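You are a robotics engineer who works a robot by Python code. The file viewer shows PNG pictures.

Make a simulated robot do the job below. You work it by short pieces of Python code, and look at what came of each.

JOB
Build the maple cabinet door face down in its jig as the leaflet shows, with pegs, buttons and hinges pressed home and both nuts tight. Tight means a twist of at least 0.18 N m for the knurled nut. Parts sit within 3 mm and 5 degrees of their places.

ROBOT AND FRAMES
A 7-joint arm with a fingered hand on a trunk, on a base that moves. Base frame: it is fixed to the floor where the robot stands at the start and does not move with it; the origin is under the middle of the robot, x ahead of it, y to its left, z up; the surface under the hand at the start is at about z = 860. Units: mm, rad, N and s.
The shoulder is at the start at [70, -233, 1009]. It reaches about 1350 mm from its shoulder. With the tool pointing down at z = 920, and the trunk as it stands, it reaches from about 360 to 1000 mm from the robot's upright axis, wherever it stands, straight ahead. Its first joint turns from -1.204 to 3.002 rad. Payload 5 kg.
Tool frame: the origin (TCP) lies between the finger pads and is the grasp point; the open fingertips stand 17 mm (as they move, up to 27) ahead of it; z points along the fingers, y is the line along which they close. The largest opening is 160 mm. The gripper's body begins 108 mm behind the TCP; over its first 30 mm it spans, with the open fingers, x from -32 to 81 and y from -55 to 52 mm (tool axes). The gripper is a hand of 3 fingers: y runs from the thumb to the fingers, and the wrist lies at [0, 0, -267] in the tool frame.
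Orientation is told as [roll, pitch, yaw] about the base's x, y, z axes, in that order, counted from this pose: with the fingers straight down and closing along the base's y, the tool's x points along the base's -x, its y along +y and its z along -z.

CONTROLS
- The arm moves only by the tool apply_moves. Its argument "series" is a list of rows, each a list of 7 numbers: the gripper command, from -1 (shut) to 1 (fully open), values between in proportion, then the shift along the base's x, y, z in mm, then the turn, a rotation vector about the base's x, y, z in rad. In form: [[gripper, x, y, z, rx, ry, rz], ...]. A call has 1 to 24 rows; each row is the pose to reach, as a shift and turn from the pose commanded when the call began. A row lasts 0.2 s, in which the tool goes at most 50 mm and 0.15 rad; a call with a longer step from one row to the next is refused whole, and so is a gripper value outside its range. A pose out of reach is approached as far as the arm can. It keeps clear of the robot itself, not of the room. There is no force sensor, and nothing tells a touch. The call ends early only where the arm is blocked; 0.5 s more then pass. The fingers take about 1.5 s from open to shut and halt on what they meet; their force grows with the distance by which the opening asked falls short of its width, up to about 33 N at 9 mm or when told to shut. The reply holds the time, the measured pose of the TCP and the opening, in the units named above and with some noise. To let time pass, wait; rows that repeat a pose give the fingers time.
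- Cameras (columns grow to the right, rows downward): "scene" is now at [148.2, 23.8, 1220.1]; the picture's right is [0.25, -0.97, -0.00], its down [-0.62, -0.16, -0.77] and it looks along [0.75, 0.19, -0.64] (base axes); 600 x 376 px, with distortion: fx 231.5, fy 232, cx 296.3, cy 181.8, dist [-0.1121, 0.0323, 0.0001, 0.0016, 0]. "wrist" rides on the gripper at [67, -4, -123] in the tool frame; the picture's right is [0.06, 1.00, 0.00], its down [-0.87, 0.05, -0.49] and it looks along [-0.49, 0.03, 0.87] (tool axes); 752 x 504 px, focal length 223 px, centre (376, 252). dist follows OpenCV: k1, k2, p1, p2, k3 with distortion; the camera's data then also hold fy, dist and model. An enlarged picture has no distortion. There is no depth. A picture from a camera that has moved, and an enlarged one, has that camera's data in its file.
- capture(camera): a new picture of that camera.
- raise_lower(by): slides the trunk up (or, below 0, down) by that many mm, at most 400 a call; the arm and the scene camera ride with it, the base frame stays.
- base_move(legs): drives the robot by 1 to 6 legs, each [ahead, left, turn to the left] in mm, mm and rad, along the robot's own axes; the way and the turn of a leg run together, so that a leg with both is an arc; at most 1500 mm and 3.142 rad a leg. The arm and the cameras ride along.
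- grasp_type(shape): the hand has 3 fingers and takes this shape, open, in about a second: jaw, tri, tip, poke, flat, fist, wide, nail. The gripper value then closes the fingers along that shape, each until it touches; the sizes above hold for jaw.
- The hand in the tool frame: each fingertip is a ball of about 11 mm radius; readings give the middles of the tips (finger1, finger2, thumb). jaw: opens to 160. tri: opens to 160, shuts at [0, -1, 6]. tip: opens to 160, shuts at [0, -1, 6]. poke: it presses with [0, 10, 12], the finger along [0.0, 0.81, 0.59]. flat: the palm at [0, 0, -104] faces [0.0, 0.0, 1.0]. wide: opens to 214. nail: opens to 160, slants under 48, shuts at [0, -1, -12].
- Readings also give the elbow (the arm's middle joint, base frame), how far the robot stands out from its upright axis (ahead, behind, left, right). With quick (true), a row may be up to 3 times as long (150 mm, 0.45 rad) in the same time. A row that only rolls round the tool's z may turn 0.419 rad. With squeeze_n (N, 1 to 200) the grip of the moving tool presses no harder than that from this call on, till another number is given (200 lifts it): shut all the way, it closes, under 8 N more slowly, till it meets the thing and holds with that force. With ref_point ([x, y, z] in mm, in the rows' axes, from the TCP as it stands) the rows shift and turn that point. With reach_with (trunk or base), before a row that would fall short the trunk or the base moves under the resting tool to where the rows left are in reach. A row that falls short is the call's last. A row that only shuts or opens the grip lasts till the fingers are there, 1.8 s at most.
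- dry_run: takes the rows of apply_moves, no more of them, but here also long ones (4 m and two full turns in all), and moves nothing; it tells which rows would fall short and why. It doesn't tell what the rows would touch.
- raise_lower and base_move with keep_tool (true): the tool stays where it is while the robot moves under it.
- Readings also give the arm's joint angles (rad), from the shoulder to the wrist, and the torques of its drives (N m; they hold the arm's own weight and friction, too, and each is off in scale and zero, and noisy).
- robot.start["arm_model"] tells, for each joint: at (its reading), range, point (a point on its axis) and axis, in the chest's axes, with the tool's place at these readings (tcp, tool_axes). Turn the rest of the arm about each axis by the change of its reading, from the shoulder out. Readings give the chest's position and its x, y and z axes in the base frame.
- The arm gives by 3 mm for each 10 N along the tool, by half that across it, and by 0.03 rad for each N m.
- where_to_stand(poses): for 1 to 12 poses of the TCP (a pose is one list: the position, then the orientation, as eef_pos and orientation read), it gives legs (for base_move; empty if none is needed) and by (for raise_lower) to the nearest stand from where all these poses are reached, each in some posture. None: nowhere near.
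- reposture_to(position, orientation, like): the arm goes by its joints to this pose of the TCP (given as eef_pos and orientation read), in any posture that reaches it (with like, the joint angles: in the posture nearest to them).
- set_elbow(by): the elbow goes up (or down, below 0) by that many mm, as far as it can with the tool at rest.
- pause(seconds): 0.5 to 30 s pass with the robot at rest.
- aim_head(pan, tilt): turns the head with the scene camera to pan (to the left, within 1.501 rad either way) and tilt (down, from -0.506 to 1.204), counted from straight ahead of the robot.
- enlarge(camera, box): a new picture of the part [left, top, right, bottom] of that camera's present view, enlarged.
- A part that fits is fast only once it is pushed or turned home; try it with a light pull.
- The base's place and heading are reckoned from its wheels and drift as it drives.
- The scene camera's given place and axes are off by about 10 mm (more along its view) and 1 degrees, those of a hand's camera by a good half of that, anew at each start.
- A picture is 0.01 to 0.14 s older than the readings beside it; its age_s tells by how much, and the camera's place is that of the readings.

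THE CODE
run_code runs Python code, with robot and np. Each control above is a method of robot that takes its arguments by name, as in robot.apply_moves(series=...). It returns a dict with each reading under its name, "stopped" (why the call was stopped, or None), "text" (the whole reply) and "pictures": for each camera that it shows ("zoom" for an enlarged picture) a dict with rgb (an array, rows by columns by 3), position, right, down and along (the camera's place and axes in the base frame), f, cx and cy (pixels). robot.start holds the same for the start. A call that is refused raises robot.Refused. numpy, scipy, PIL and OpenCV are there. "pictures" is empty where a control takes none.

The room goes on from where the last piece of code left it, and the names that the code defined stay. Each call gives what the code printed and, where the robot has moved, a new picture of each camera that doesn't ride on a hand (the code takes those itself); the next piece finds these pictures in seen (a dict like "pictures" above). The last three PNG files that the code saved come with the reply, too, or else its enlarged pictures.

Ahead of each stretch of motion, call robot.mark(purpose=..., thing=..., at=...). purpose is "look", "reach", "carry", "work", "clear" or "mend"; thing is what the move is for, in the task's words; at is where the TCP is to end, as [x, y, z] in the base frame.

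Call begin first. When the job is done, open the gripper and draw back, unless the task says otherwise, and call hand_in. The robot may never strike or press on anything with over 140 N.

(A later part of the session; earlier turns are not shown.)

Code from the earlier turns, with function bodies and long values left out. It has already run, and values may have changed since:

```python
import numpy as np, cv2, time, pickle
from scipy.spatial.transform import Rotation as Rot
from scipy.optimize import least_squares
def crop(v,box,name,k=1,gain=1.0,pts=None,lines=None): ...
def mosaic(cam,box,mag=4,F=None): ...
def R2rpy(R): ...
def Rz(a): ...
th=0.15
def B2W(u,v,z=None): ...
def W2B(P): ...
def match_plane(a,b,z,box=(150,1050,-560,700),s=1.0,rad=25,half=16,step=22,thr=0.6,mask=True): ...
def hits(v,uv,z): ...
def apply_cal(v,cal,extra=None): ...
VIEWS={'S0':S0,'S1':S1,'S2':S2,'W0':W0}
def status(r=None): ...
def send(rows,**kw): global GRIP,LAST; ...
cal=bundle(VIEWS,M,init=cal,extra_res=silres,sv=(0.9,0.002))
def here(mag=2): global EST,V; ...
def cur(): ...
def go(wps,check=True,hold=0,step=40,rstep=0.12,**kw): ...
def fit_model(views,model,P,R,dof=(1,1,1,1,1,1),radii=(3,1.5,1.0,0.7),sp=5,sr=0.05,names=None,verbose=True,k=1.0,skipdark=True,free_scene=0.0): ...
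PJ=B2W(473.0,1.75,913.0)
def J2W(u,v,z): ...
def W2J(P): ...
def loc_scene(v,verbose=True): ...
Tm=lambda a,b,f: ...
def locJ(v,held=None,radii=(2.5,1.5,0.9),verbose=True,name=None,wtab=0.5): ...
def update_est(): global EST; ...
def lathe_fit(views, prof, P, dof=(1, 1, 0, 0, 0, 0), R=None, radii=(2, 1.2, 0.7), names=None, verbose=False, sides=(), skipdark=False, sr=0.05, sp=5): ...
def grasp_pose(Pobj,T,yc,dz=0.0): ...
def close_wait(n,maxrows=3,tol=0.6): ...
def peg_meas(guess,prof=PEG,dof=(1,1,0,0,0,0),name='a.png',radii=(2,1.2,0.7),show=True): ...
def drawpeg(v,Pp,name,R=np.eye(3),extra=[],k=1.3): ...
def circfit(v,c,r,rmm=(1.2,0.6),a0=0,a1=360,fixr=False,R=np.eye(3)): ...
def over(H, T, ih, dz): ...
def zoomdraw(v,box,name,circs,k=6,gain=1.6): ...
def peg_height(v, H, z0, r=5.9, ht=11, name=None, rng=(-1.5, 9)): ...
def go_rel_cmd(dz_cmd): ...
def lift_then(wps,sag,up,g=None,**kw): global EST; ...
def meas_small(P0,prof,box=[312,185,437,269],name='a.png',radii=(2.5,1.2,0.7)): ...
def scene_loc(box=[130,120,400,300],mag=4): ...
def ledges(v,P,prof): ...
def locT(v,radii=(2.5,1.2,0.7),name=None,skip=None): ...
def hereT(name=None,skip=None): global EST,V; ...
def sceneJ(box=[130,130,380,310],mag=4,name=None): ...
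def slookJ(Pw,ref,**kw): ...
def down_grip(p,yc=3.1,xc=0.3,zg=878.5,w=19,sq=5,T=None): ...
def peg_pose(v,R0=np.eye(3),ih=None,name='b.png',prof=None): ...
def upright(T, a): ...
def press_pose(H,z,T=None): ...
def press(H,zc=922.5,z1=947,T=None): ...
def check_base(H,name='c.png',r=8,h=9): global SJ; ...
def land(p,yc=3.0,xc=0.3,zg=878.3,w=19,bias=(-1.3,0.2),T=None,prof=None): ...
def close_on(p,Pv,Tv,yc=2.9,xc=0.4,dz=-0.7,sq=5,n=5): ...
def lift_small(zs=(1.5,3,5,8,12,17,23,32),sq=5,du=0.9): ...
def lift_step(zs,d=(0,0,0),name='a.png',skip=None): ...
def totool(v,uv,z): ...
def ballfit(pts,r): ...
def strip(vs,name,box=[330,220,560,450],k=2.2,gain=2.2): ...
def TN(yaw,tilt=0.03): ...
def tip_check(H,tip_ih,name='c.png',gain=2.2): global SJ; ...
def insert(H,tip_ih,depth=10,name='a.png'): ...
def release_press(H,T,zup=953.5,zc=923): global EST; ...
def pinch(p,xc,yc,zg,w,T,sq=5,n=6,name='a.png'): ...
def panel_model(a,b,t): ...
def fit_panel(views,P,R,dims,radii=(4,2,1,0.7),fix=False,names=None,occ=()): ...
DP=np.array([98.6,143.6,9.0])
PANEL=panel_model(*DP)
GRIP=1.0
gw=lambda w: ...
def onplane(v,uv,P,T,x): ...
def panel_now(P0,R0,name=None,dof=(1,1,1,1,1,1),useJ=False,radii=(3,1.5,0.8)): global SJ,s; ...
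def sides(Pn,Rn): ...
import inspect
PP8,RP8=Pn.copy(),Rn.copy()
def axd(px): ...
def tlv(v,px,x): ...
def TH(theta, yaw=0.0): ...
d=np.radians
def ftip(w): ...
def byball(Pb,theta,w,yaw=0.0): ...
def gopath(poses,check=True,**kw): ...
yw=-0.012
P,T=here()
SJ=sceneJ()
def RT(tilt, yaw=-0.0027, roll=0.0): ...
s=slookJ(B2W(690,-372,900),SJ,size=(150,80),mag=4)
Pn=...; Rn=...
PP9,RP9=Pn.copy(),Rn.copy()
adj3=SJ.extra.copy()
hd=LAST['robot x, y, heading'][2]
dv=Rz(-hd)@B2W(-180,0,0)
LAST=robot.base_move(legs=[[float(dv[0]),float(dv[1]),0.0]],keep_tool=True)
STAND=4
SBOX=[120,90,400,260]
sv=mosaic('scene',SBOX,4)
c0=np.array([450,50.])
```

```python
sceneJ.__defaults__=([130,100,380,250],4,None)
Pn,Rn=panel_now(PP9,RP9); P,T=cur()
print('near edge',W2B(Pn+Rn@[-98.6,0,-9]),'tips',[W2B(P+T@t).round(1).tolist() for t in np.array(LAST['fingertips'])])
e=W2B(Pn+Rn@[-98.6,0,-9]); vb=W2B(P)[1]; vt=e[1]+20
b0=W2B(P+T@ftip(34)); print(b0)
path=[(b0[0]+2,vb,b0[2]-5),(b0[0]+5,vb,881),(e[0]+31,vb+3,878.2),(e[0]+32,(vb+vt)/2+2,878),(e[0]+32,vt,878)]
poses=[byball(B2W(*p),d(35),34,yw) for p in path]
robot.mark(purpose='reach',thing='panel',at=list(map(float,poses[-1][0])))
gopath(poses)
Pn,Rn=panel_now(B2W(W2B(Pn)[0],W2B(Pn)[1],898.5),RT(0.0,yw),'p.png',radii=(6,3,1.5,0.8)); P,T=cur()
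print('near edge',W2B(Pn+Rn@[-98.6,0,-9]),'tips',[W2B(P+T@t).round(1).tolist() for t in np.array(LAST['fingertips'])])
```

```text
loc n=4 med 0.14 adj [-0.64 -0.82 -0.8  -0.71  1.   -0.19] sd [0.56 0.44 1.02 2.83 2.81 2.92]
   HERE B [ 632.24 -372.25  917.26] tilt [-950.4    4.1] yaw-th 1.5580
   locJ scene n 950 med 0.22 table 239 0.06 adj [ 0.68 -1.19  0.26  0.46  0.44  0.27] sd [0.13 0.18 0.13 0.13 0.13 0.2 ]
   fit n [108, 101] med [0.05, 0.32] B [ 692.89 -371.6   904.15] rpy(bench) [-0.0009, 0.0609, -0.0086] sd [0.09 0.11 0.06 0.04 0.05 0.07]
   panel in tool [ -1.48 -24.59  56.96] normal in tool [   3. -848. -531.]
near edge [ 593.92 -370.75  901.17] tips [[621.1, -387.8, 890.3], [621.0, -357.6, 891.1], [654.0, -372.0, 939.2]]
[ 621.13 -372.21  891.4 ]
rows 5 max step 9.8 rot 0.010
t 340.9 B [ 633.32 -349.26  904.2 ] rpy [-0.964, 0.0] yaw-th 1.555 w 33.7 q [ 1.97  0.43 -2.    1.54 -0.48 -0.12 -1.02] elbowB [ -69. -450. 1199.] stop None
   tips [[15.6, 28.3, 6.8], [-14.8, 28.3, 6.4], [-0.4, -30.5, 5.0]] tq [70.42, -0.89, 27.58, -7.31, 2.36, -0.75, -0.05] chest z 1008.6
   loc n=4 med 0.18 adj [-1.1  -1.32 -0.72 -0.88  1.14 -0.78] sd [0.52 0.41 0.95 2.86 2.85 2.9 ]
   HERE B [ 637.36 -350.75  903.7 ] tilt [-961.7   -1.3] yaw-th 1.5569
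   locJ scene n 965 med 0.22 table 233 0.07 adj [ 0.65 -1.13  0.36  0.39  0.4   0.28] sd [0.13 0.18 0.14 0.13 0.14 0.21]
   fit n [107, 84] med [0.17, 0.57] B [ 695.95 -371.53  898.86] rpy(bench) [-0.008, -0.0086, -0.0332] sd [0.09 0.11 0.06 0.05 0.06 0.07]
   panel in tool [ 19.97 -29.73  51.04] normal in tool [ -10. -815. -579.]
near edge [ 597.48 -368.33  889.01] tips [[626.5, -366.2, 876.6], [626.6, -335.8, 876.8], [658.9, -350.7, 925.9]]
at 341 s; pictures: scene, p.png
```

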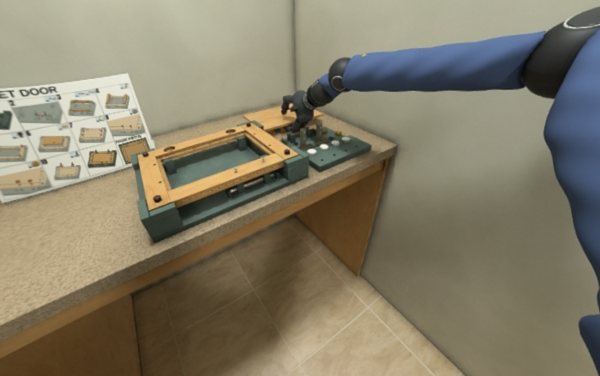

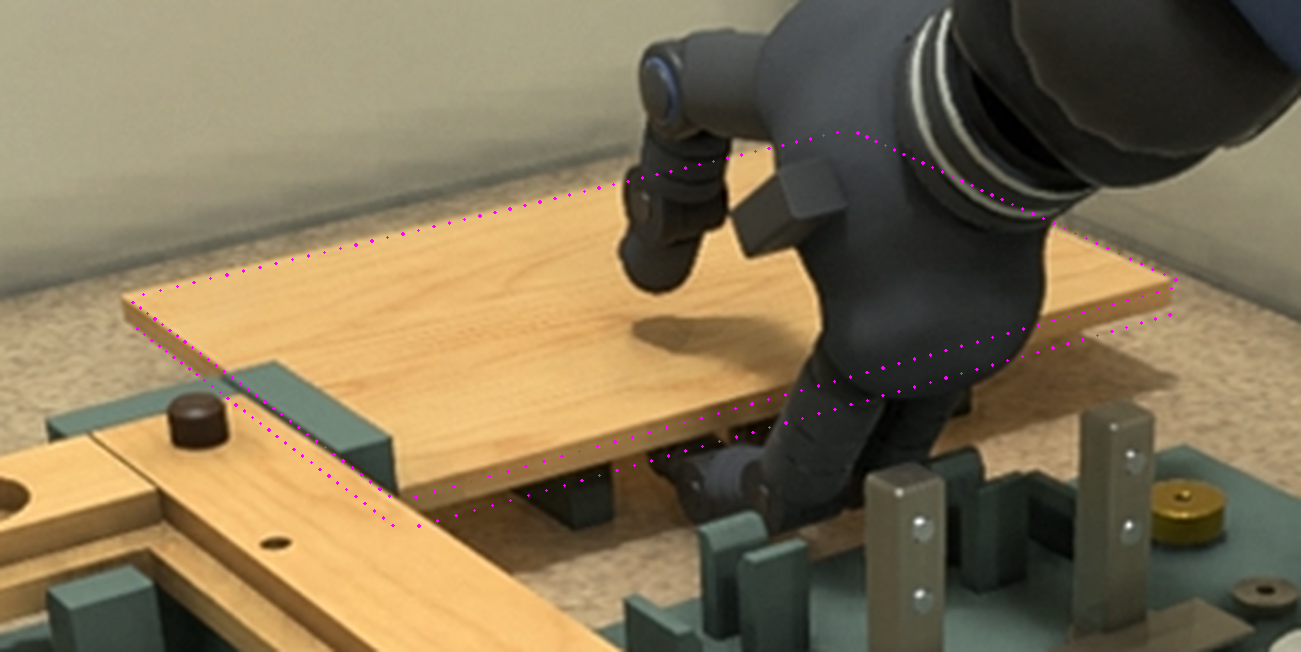

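```python
Pa,Ra=fit_model([s],PANEL,B2W(695,-371.5,898.2),RT(0.0,-0.025),dof=(1,1,0,0,0,1),radii=(6,3,1.5,0.8),names=['p.png'])
Pb,Rb=fit_model([V],PANEL,Pa,Ra,radii=(8,5,3,1.5,0.8),sp=10,names=['w.png'])
print('in tool',T.T@(Pb-P),'edge in tool',T.T@(Pb+Rb@[-98.6,0,-4.5]-P))
Tt=Ra@Rb.T@T; Pt=Pa+Ra@Rb.T@(P-Pb); print('tool from panel',W2B(Pt),R2rpy(Tt))
print('tips in panel frame',[(Rb.T@(P+T@t-Pb)).round(1).tolist() for t in np.array(LAST['fingertips'])])
```

```text
fit n [128] med [0.25] B [ 702.1  -372.78  898.2 ] rpy(bench) [0.0, 0.0, -0.0214] sd [0.13 0.17 0.13]
   fit n [134] med [0.09] B [ 702.96 -372.45  897.68] rpy(bench) [0.0025, -0.0028, -0.0241] sd [0.21 0.51 0.17 0.07 0.1  0.08]
in tool [ 20.79 -32.78  57.47] edge in tool [ 19.77  27.54 -20.65]
tool from panel [ 636.45 -351.26  904.36] [-0.96  0.    1.71]
tips in panel frame [[-76.6, 4.4, -20.9], [-77.3, 34.8, -20.7], [-44.5, 20.8, 28.3]]
at 341 s; pictures: p.png, w.png
```

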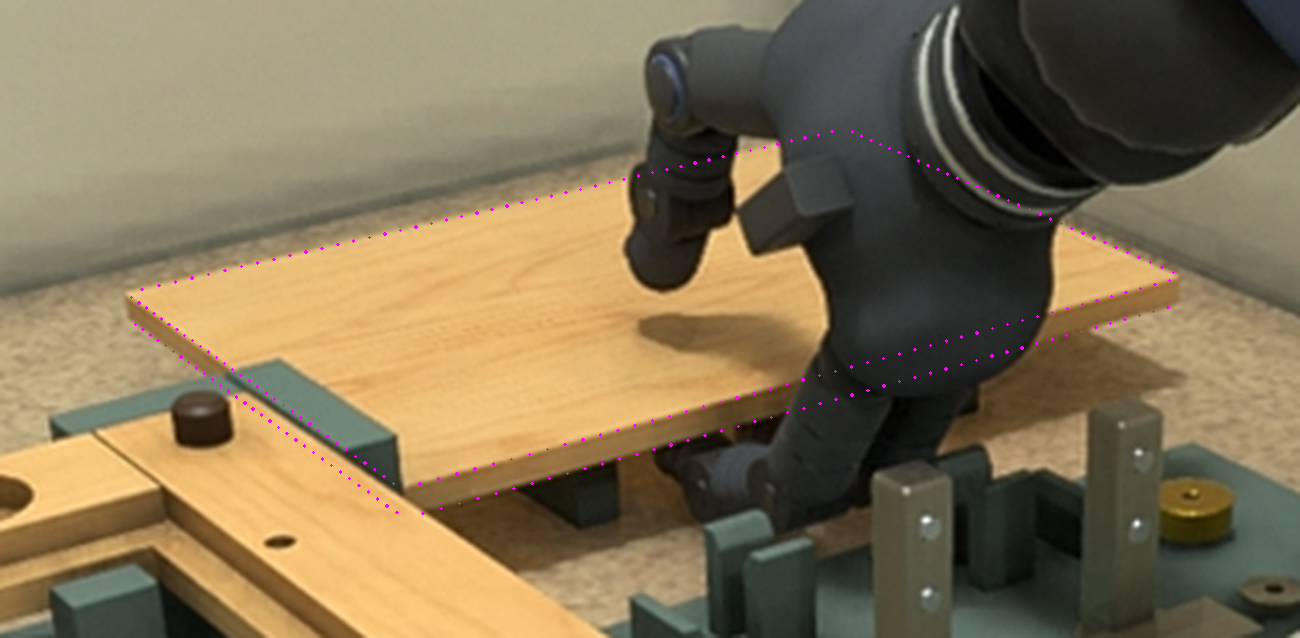

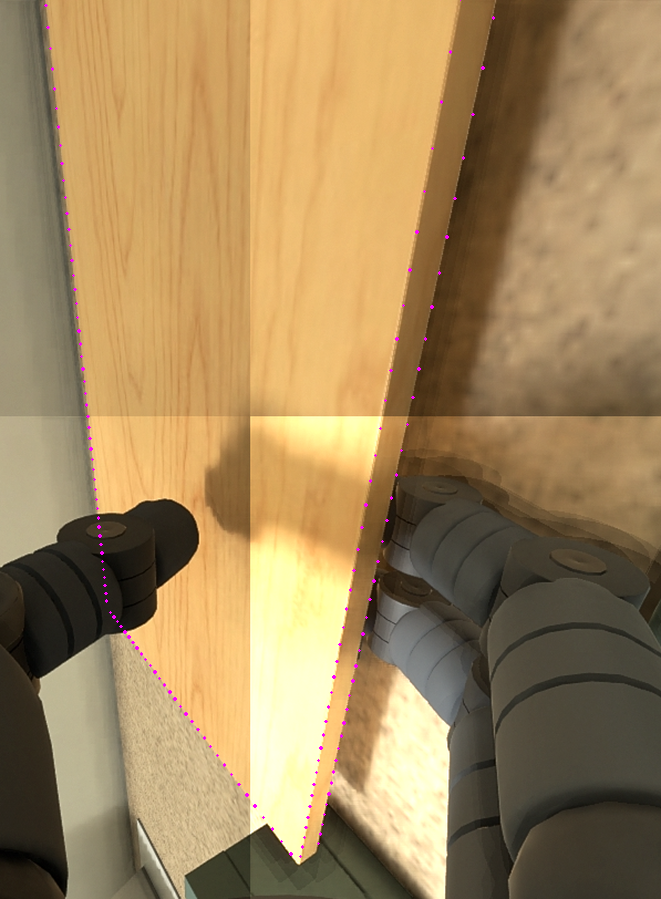

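```python
PP10,RP10=Pa.copy(),Ra.copy()
P,T=cur(); b=W2B(P); yw=-0.013
robot.mark(purpose='reach',thing='panel',at=list(map(float,P)))
send([[gw(13),0,0,0,0,0,0]]); status()
EST=(LAST['clock'],P,T,None)
path=[(1,5,34,10),(3,14,31.5,6),(6,25,28,2),(9,38,24,0),(12,52,20,0),(15,66,16.5,0),(17,76,14.5,0),(18,81,14,0)]
poses=[(P+B2W(du,0,dz),TH(d(t),yw),gw(w)) for du,dz,t,w in path]
robot.mark(purpose='carry',thing='panel',at=list(map(float,poses[-1][0])))
gopath(poses)
P,T=here(); SJ=sceneJ(); s=slookJ(B2W(700,-372,950),SJ,size=(130,80),mag=5)
crop(s,[0,0,s.img.shape[1],s.img.shape[0]],'s.png',1.6,1.3)
crop(V,[0,0,V.img.shape[1],V.img.shape[0]],'w.png',1,1.3)
```

```text
t 343.2 B [ 633.49 -348.78  904.5 ] rpy [-0.966, 0.0] yaw-th 1.555 w 15.3 q [ 1.97  0.43 -2.    1.54 -0.48 -0.12 -1.02] elbowB [ -69. -450. 1199.] stop None
   tips [[14.2, 16.6, 6.1], [-14.3, 17.4, 5.0], [0.0, -14.0, 3.4]] tq [72.53, -1.59, 28.88, -7.87, 2.48, -0.84, -0.04] chest z 1008.6
rows 8 max step 14.3 rot 0.070
t 345.3 B [ 651.48 -352.21  986.1 ] rpy [-1.322, -0.005] yaw-th 1.554 w 12.9 q [ 1.92  0.5  -1.96  1.61 -0.16 -0.32 -1.16] elbowB [ -97. -475. 1170.] stop None
   tips [[15.0, 12.7, 3.5], [-14.3, 12.6, 3.8], [0.7, -13.0, 2.6]] tq [74.14, -2.83, 33.29, -6.99, 3.88, -0.87, -0.09] chest z 1008.4
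   loc n=66 med 0.11 adj [-1.32 -0.98 -1.64 -1.13  1.15  0.23] sd [0.16 0.15 0.2  0.3  0.61 0.4 ]
   HERE B [ 655.57 -350.76  985.07] tilt [-1317.6    -3. ] yaw-th 1.5580
   locJ scene n 932 med 0.22 table 232 0.07 adj [ 0.65 -1.21  0.4   0.54  0.42  0.36] sd [0.13 0.18 0.13 0.13 0.13 0.21]
at 345 s; pictures: scene, s.png, w.png
```

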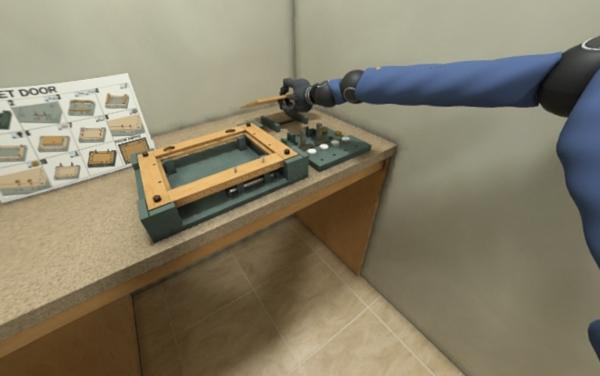

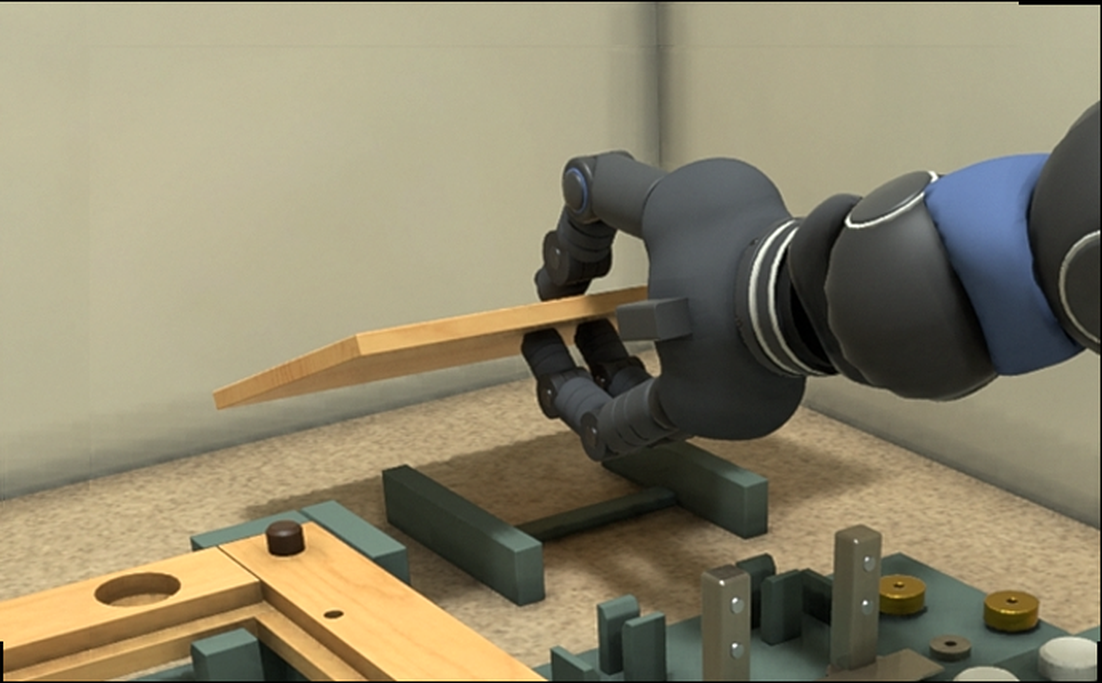

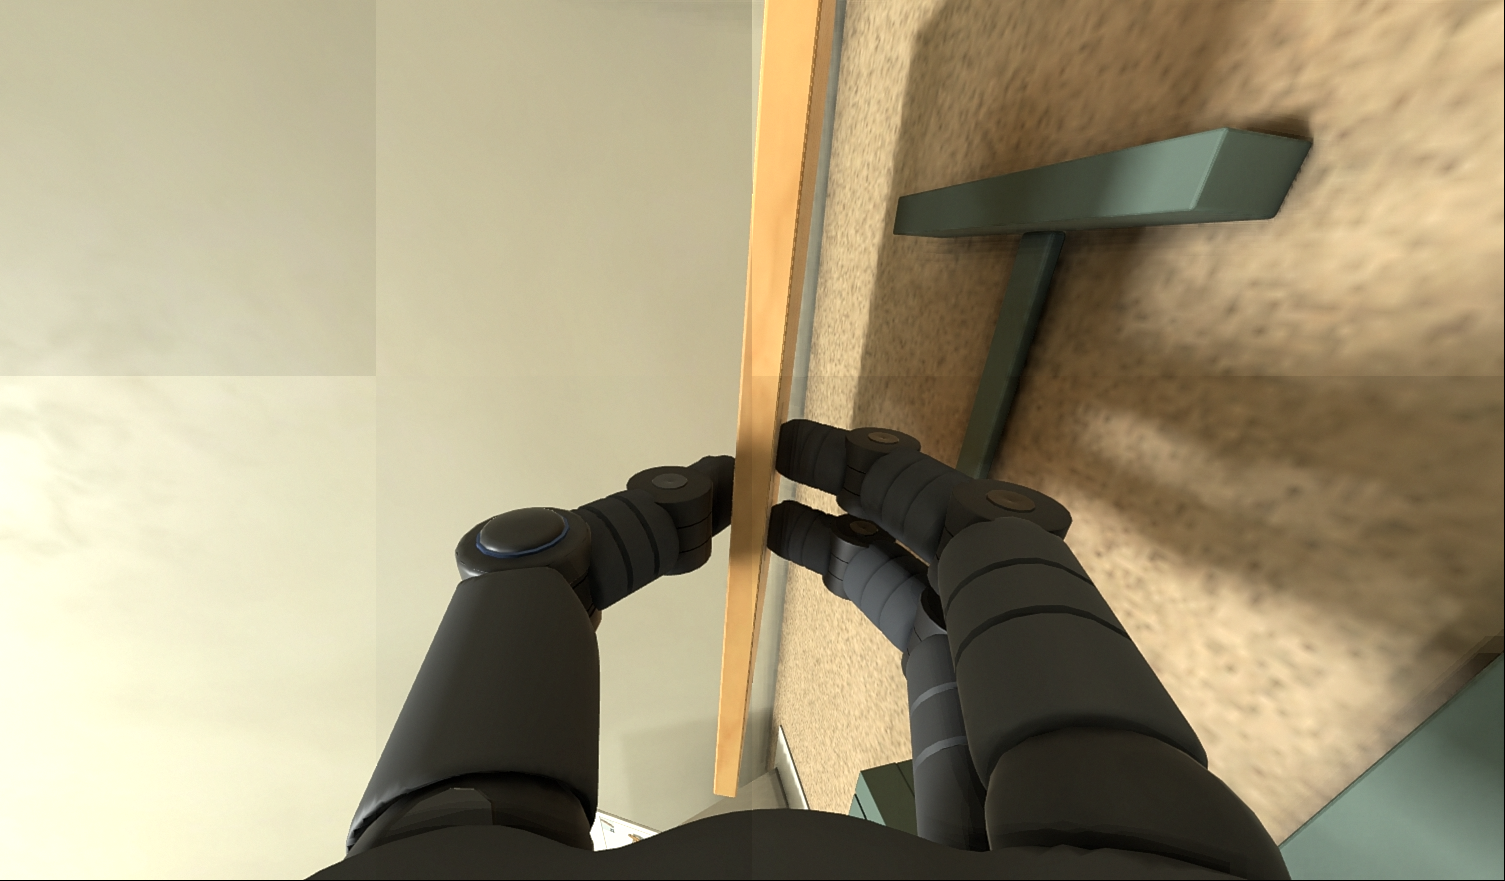

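```python
R0=RT(d(22),-0.022); P0=P+T@[0,0,3.5]+R0@[98.6-37,-20,4.5]
Pn,Rn=fit_model([V,s],PANEL,P0,R0,radii=(8,5,3,1.5,0.8),sp=8,names=['w.png','p.png'])
print('in tool',T.T@(Pn-P)); print('tips in panel frame',[(Rn.T@(P+T@t-Pn)).round(1).tolist() for t in np.array(LAST['fingertips'])])
IHP=(T.T@(Pn-P),T.T@Rn); print('far bottom edge',W2B(Pn+Rn@[98.6,0,-9]))
```

```text
fit n [122, 132] med [0.07, 0.25] B [ 726.23 -375.59  961.92] rpy(bench) [0.0225, 0.3765, -0.0315] sd [0.55 0.48 0.03 0.03 0.02 0.42]
in tool [24.    4.57 74.5 ]
tips in panel frame [[-69.6, 7.3, -17.0], [-69.9, 36.6, -17.7], [-73.9, 22.2, 8.0]]
far bottom edge [ 814.58 -378.18  917.3 ]
at 345 s; pictures: w.png, p.png
```

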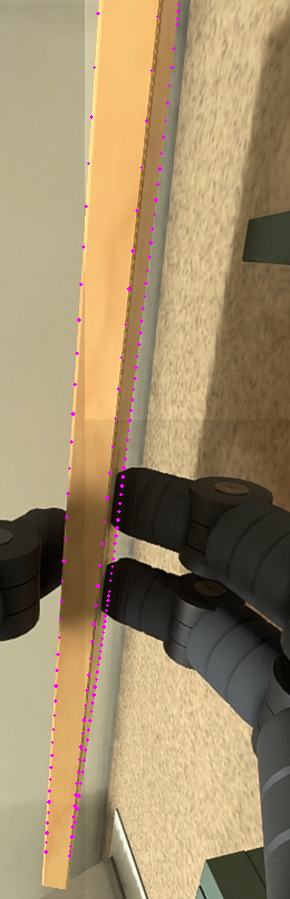

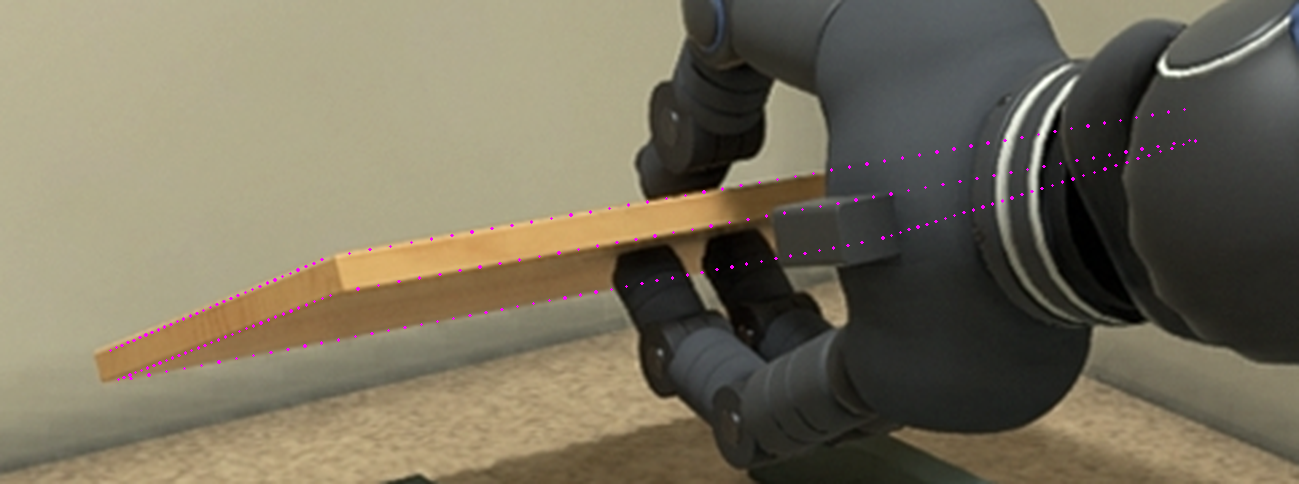

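```python
print(PANEL[1],DP)
E=[PANEL[0]]
for sx in (-1,1):
    for sy in (-1,1):
        E.append(np.array([[sx*98.6,sy*143.6,z,0,0,1] for z in np.linspace(-7.5,-1.5,12)]))
PANEL2=(np.vstack(E),PANEL[1])
Pn,Rn=fit_model([V,s],PANEL2,P+T@[0,0,3.5]+R0@[98.6-30,-20,4.5],RT(0.3765,-0.022,0.02),radii=(6,4,2.5,1.5,0.8),sp=8,names=['w.png','p.png'])
print('in tool',T.T@(Pn-P)); print('tips in panel frame',[(Rn.T@(P+T@t-Pn)).round(1).tolist() for t in np.array(LAST['fingertips'])])
```

```text
[((np.float64(-98.6), np.float64(-143.6), np.float64(-9.0)), (np.float64(98.6), np.float64(143.6), 0))] [ 98.6 143.6   9. ]
   fit n [143, 156] med [0.09, 0.25] B [ 721.82 -371.28  963.59] rpy(bench) [0.0324, 0.3749, -0.0046] sd [0.09 0.06 0.02 0.02 0.02 0.07]
in tool [19.74  4.08 69.76]
tips in panel frame [[-64.7, 4.7, -16.7], [-64.2, 34.0, -17.4], [-68.6, 19.7, 8.3]]
at 345 s; pictures: w.png, p.png
```

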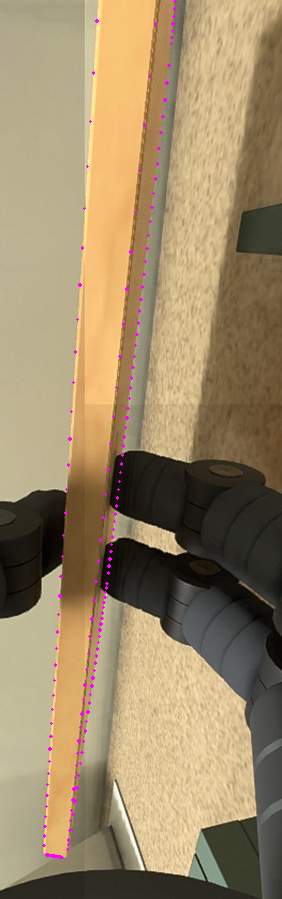

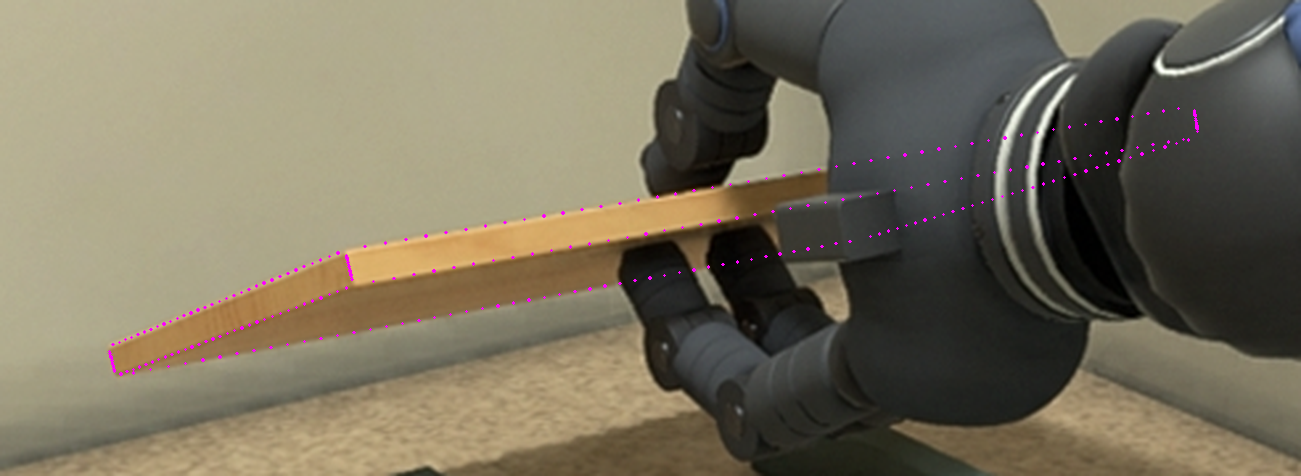

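```python
IHP=(T.T@(Pn-P),T.T@Rn)
def panel_at(uF,zF,t,v=0.15):
    R=RT(t); F=J2W(uF,v,zF-913); return F-R@[98.6,0,-9],R
def tool_of(Pp,Rp):
    Tt=Rp@IHP[1].T; return Pp-Tt@IHP[0],Tt
print(J2W(0,0,0),PJ)
Ph,Rh=panel_at(94,941,d(24)); Pt,Tt=tool_of(Ph,Rh); print(W2B(Pt),R2rpy(Tt))
b=W2B(P); bt=W2B(Pt)
wps=[(B2W(b[0]-8,b[1]+12,1018),T,GRIP),(B2W(560,-200,1040),Tm(T,Tt,0.5) if False else T,GRIP),(B2W(bt[0]+8,bt[1]-12,1038),Tt,GRIP),(Pt,Tt,GRIP,15)]
robot.mark(purpose='carry',thing='panel',at=list(map(float,Pt)))
go(wps,step=32)
def panelJ(names=('w.png','p.png'),radii=(5,3,1.5,0.8),guess=None):
    global SJ,s
    P,T=here(); g=guess or (P+T@IHP[0],T@IHP[1])
    SJ=mosaic('scene',[130,100,380,250],4); SJ.stand=STAND; loc_scene(SJ,verbose=False); locJ(SJ,held=(PANEL,*g))
    s=slookJ(J2W(0,0,40),SJ,size=(180,110),mag=5)
    locJ(V,held=(PANEL,*g)); update_est(); P,T=cur()
    g=guess or (P+T@IHP[0],T@IHP[1])
    Pn,Rn=fit_model([V,s],PANEL2,*g,radii=radii,sp=6,names=list(names))
    print('   in tool',T.T@(Pn-P),'was',IHP[0],'rot',Rot.from_matrix((T.T@Rn)@IHP[1].T).as_rotvec()*1000)
    print('   bottom corners (jig) far-left, far-right, near-left, near-right',[W2J(Pn+Rn@[a*98.6,b*143.6,-9]).round(1).tolist() for a,b in [(1,1),(1,-1),(-1,1),(-1,-1)]])
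    return Pn,Rn
Pn,Rn=panelJ()
```

```text
[467.43  72.41 913.  ] [467.43  72.41 913.  ]
[ 415.04   22.12 1013.11] [-1.27  0.03  1.72]
t 349.3 B [ 412.44   22.82 1016.8 ] rpy [-1.283, 0.027] yaw-th 1.574 w 12.7 q [ 2.27  0.24 -1.82  2.33 -0.89 -0.84 -0.16] elbowB [ -51. -330. 1357.] stop None
   tips [[15.3, 13.6, 4.1], [-15.2, 12.7, 3.8], [0.7, -13.0, 2.6]] tq [50.72, 4.62, 22.03, -10.15, 0.58, -2.22, -0.11] chest z 1008.5
   loc n=0 med 0.00 adj [0. 0. 0. 0. 0. 0.] sd [1.2 1.2 1.2 3.  3.  3. ]
   HERE B [ 417.47   22.   1014.93] tilt [-1280.7    26.4] yaw-th 1.5757
   locJ scene n 541 med 0.22 table 197 0.06 adj [ 1.01 -0.8   0.12  0.25  0.36  0.01] sd [0.12 0.17 0.13 0.12 0.13 0.19]
   locJ wrist n 394 med 0.19 table 0 0.00 adj [-0.77 -0.94  0.8  -0.56  1.72  1.43] sd [0.08 0.21 0.14 0.44 0.49 0.55]
   HERE(J) [-56.66  19.45 102.48] tilt [-1278.9    26.7] yaw-J 1.5799
   fit n [137, 82] med [0.06, 0.13] B [482.27   2.64 990.7 ] rpy(bench) [-0.0011, 0.4275, 0.0036] sd [0.13 0.09 0.02 0.02 0.02 0.11]
   in tool [18.46  5.29 70.25] was [19.74  4.08 69.76] rot [-13.8   -2.33  -2.05]
   bottom corners (jig) far-left, far-right, near-left, near-right [[94.3, 145.0, 28.5], [96.2, -142.2, 28.8], [-85.2, 143.9, 110.3], [-83.2, -143.3, 110.5]]
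at 349 s; pictures: scene, w.png, p.png
```

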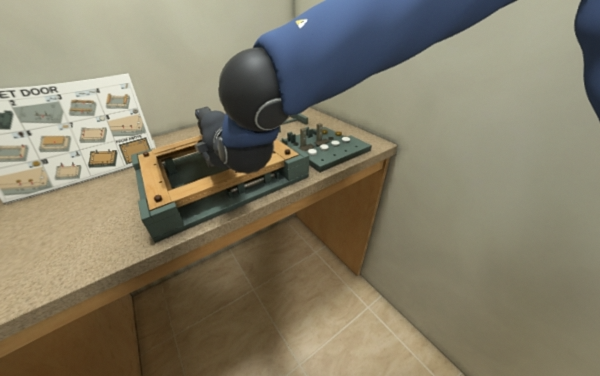

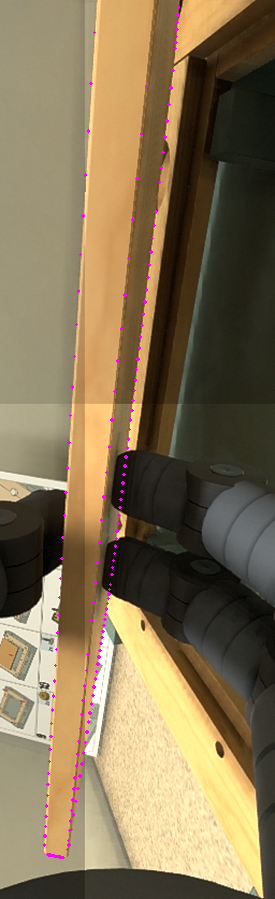

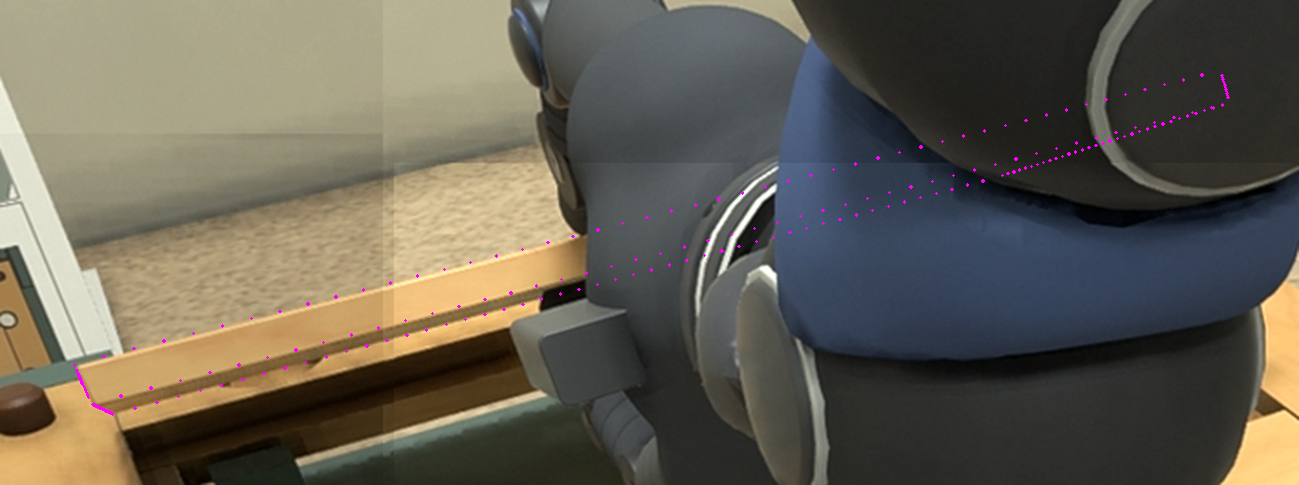

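```python
P,T=cur(); IHP=(T.T@(Pn-P),T.T@Rn)
Pa,Ra=panel_at(94.5,934.5,0.4275); Pb,Rb=panel_at(95.0,922.3,0.42)
w1=tool_of(Pa,Ra); w2=tool_of(Pb,Rb)
robot.mark(purpose='carry',thing='panel',at=list(map(float,w2[0])))
mid=((w1[0]+w2[0])/2,w2[1],GRIP)
gopath([(P+(w1[0]-P)*[1,1,0.5],w1[1],GRIP),(*w1,GRIP),mid,(*w2,GRIP)])
Pn,Rn=panelJ()
```

```text
rows 4 max step 6.7 rot 0.008
t 350.4 B [411.1   22.62 995.  ] rpy [-1.285, 0.031] yaw-th 1.563 w 12.8 q [ 2.25  0.21 -1.84  2.34 -0.92 -0.89 -0.13] elbowB [ -34. -325. 1350.] stop None
   tips [[14.9, 15.9, 5.4], [-15.0, 14.1, 3.9], [0.0, -11.3, 2.7]] tq [50.1, 5.15, 21.6, -10.3, 0.64, -2.21, -0.08] chest z 1008.5
   loc n=0 med 0.00 adj [0. 0. 0. 0. 0. 0.] sd [1.2 1.2 1.2 3.  3.  3. ]
   HERE B [414.77  22.71 994.11] tilt [-1283.7    29. ] yaw-th 1.5660
   locJ scene n 496 med 0.20 table 212 0.07 adj [ 1.1  -0.83  0.06  0.23  0.34 -0.03] sd [0.12 0.16 0.12 0.12 0.13 0.19]
   locJ wrist n 255 med 0.15 table 0 0.00 adj [ 1.4  -1.84  0.69 -0.32  7.65  2.12] sd [0.07 0.19 0.13 0.46 0.49 0.53]
   HERE(J) [-57.66  19.08  80.9 ] tilt [-1276.1    28.2] yaw-J 1.5711
   fit n [147, 57] med [0.08, 0.23] B [482.04   2.31 969.06] rpy(bench) [0.0063, 0.3995, 0.0005] sd [0.13 0.09 0.02 0.02 0.02 0.1 ]
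   in tool [17.8   4.88 71.18] was [18.46  5.29 70.25] rot [30.87 -4.24  7.34]
   bottom corners (jig) far-left, far-right, near-left, near-right [[96.3, 144.5, 10.2], [96.5, -142.7, 8.6], [-85.4, 143.9, 87.0], [-85.2, -143.2, 85.3]]
at 350 s; pictures: scene, w.png, p.png
```

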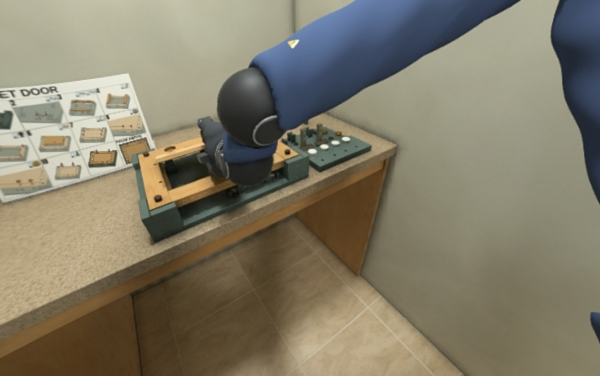

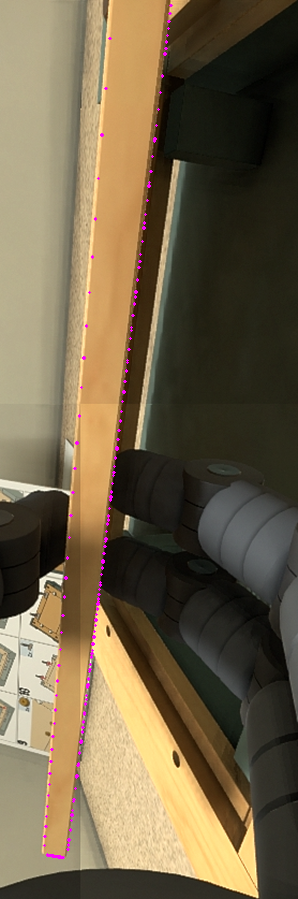

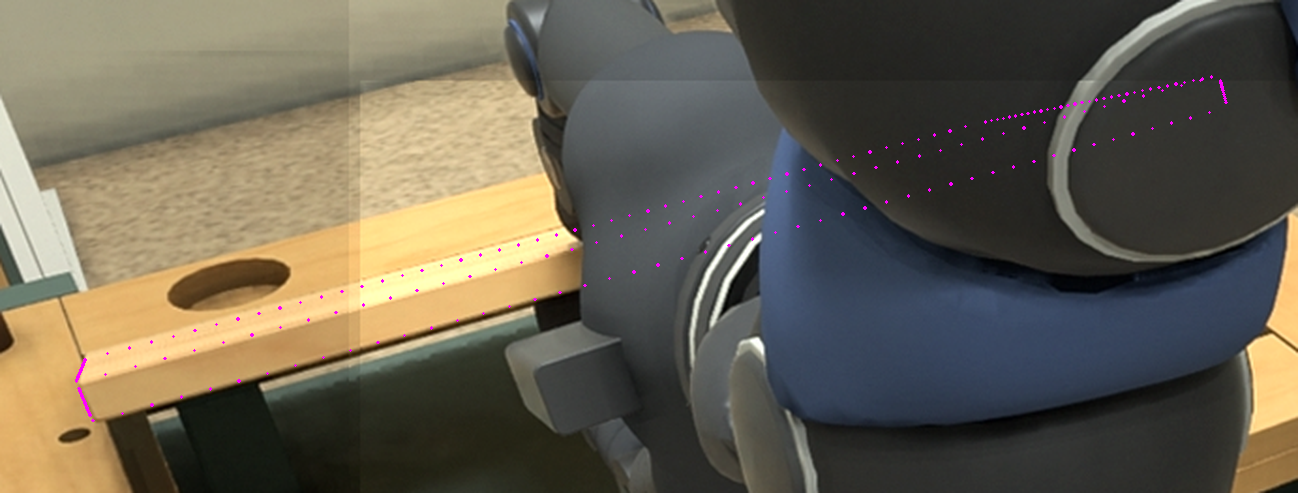

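```python
P,T=cur(); vb=W2J(P)[1]+0.5
path=[(-58.5,63,19,18),(-60.5,58,23,27),(-63.5,51,28,32),(-67.5,44,33.5,32),(-72.5,38.5,38,32),(-79,35,41,32),(-87,33.8,42,32),(-94,33.3,42,32),(-99,33,42,32),(-102.5,33,42,32),(-105.5,33,42,32),(-108,33,42,32),(-110.5,33.2,42,32),(-113,34,42,32)]
poses=[byball(J2W(u,vb,z),d(t),w,-0.0027) for u,z,t,w in path]
robot.mark(purpose='carry',thing='panel',at=list(map(float,poses[-1][0])))
gopath(poses)
Pn,Rn=panelJ(guess=(J2W(0.5,0.3,19),RT(0)),radii=(3,1.5,0.8))
crop(V,[0,0,V.img.shape[1],V.img.shape[0]],'v.png',1,1.3)
```

```text
rows 14 max step 8.0 rot 0.096
t 353.6 B [369.07  22.9  972.2 ] rpy [-0.849, 0.003] yaw-th 1.563 w 33.9 q [ 2.32  0.25 -1.76  2.28 -0.98 -0.29 -0.12] elbowB [ -73. -325. 1382.] stop None
   tips [[15.1, 27.6, 6.1], [-14.9, 26.6, 5.9], [-0.8, -28.4, 4.6]] tq [43.89, 3.26, 17.74, -9.39, 0.49, -0.7, -0.01] chest z 1008.3
   loc n=10 med 0.79 adj [-3.28 -0.88  1.31 -0.76  4.2  -2.06] sd [0.56 0.56 0.88 2.66 2.67 2.74]
   HERE B [372.08  22.16 972.96] tilt [-843.7    1.3] yaw-th 1.5657
   locJ scene n 611 med 0.16 table 246 0.06 adj [ 0.91 -1.15  0.36  0.46  0.6   0.23] sd [0.11 0.16 0.11 0.11 0.11 0.18]
   locJ wrist n 388 med 0.14 table 10 1.16 adj [-2.59 -1.75  0.08 -0.69  1.94 -2.43] sd [0.06 0.15 0.12 0.38 0.35 0.34]
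   HERE(J) [-100.18   19.12   58.92] tilt [-845.9    1.6] yaw-J 1.5680
   fit n [104, 125] med [0.07, 0.12] B [472.09   1.82 932.57] rpy(bench) [0.0007, -0.0052, -0.0018] sd [0.06 0.05 0.05 0.04 0.03 0.05]
   in tool [ 18.72 -36.38 100.46] was [18.46  5.29 70.25] rot [865.66  11.48 -20.34]
   bottom corners (jig) far-left, far-right, near-left, near-right [[97.6, 143.8, 11.2], [97.9, -143.4, 11.0], [-99.6, 143.6, 10.2], [-99.3, -143.6, 10.0]]
at 354 s; pictures: scene, w.png, p.png, v.png
```

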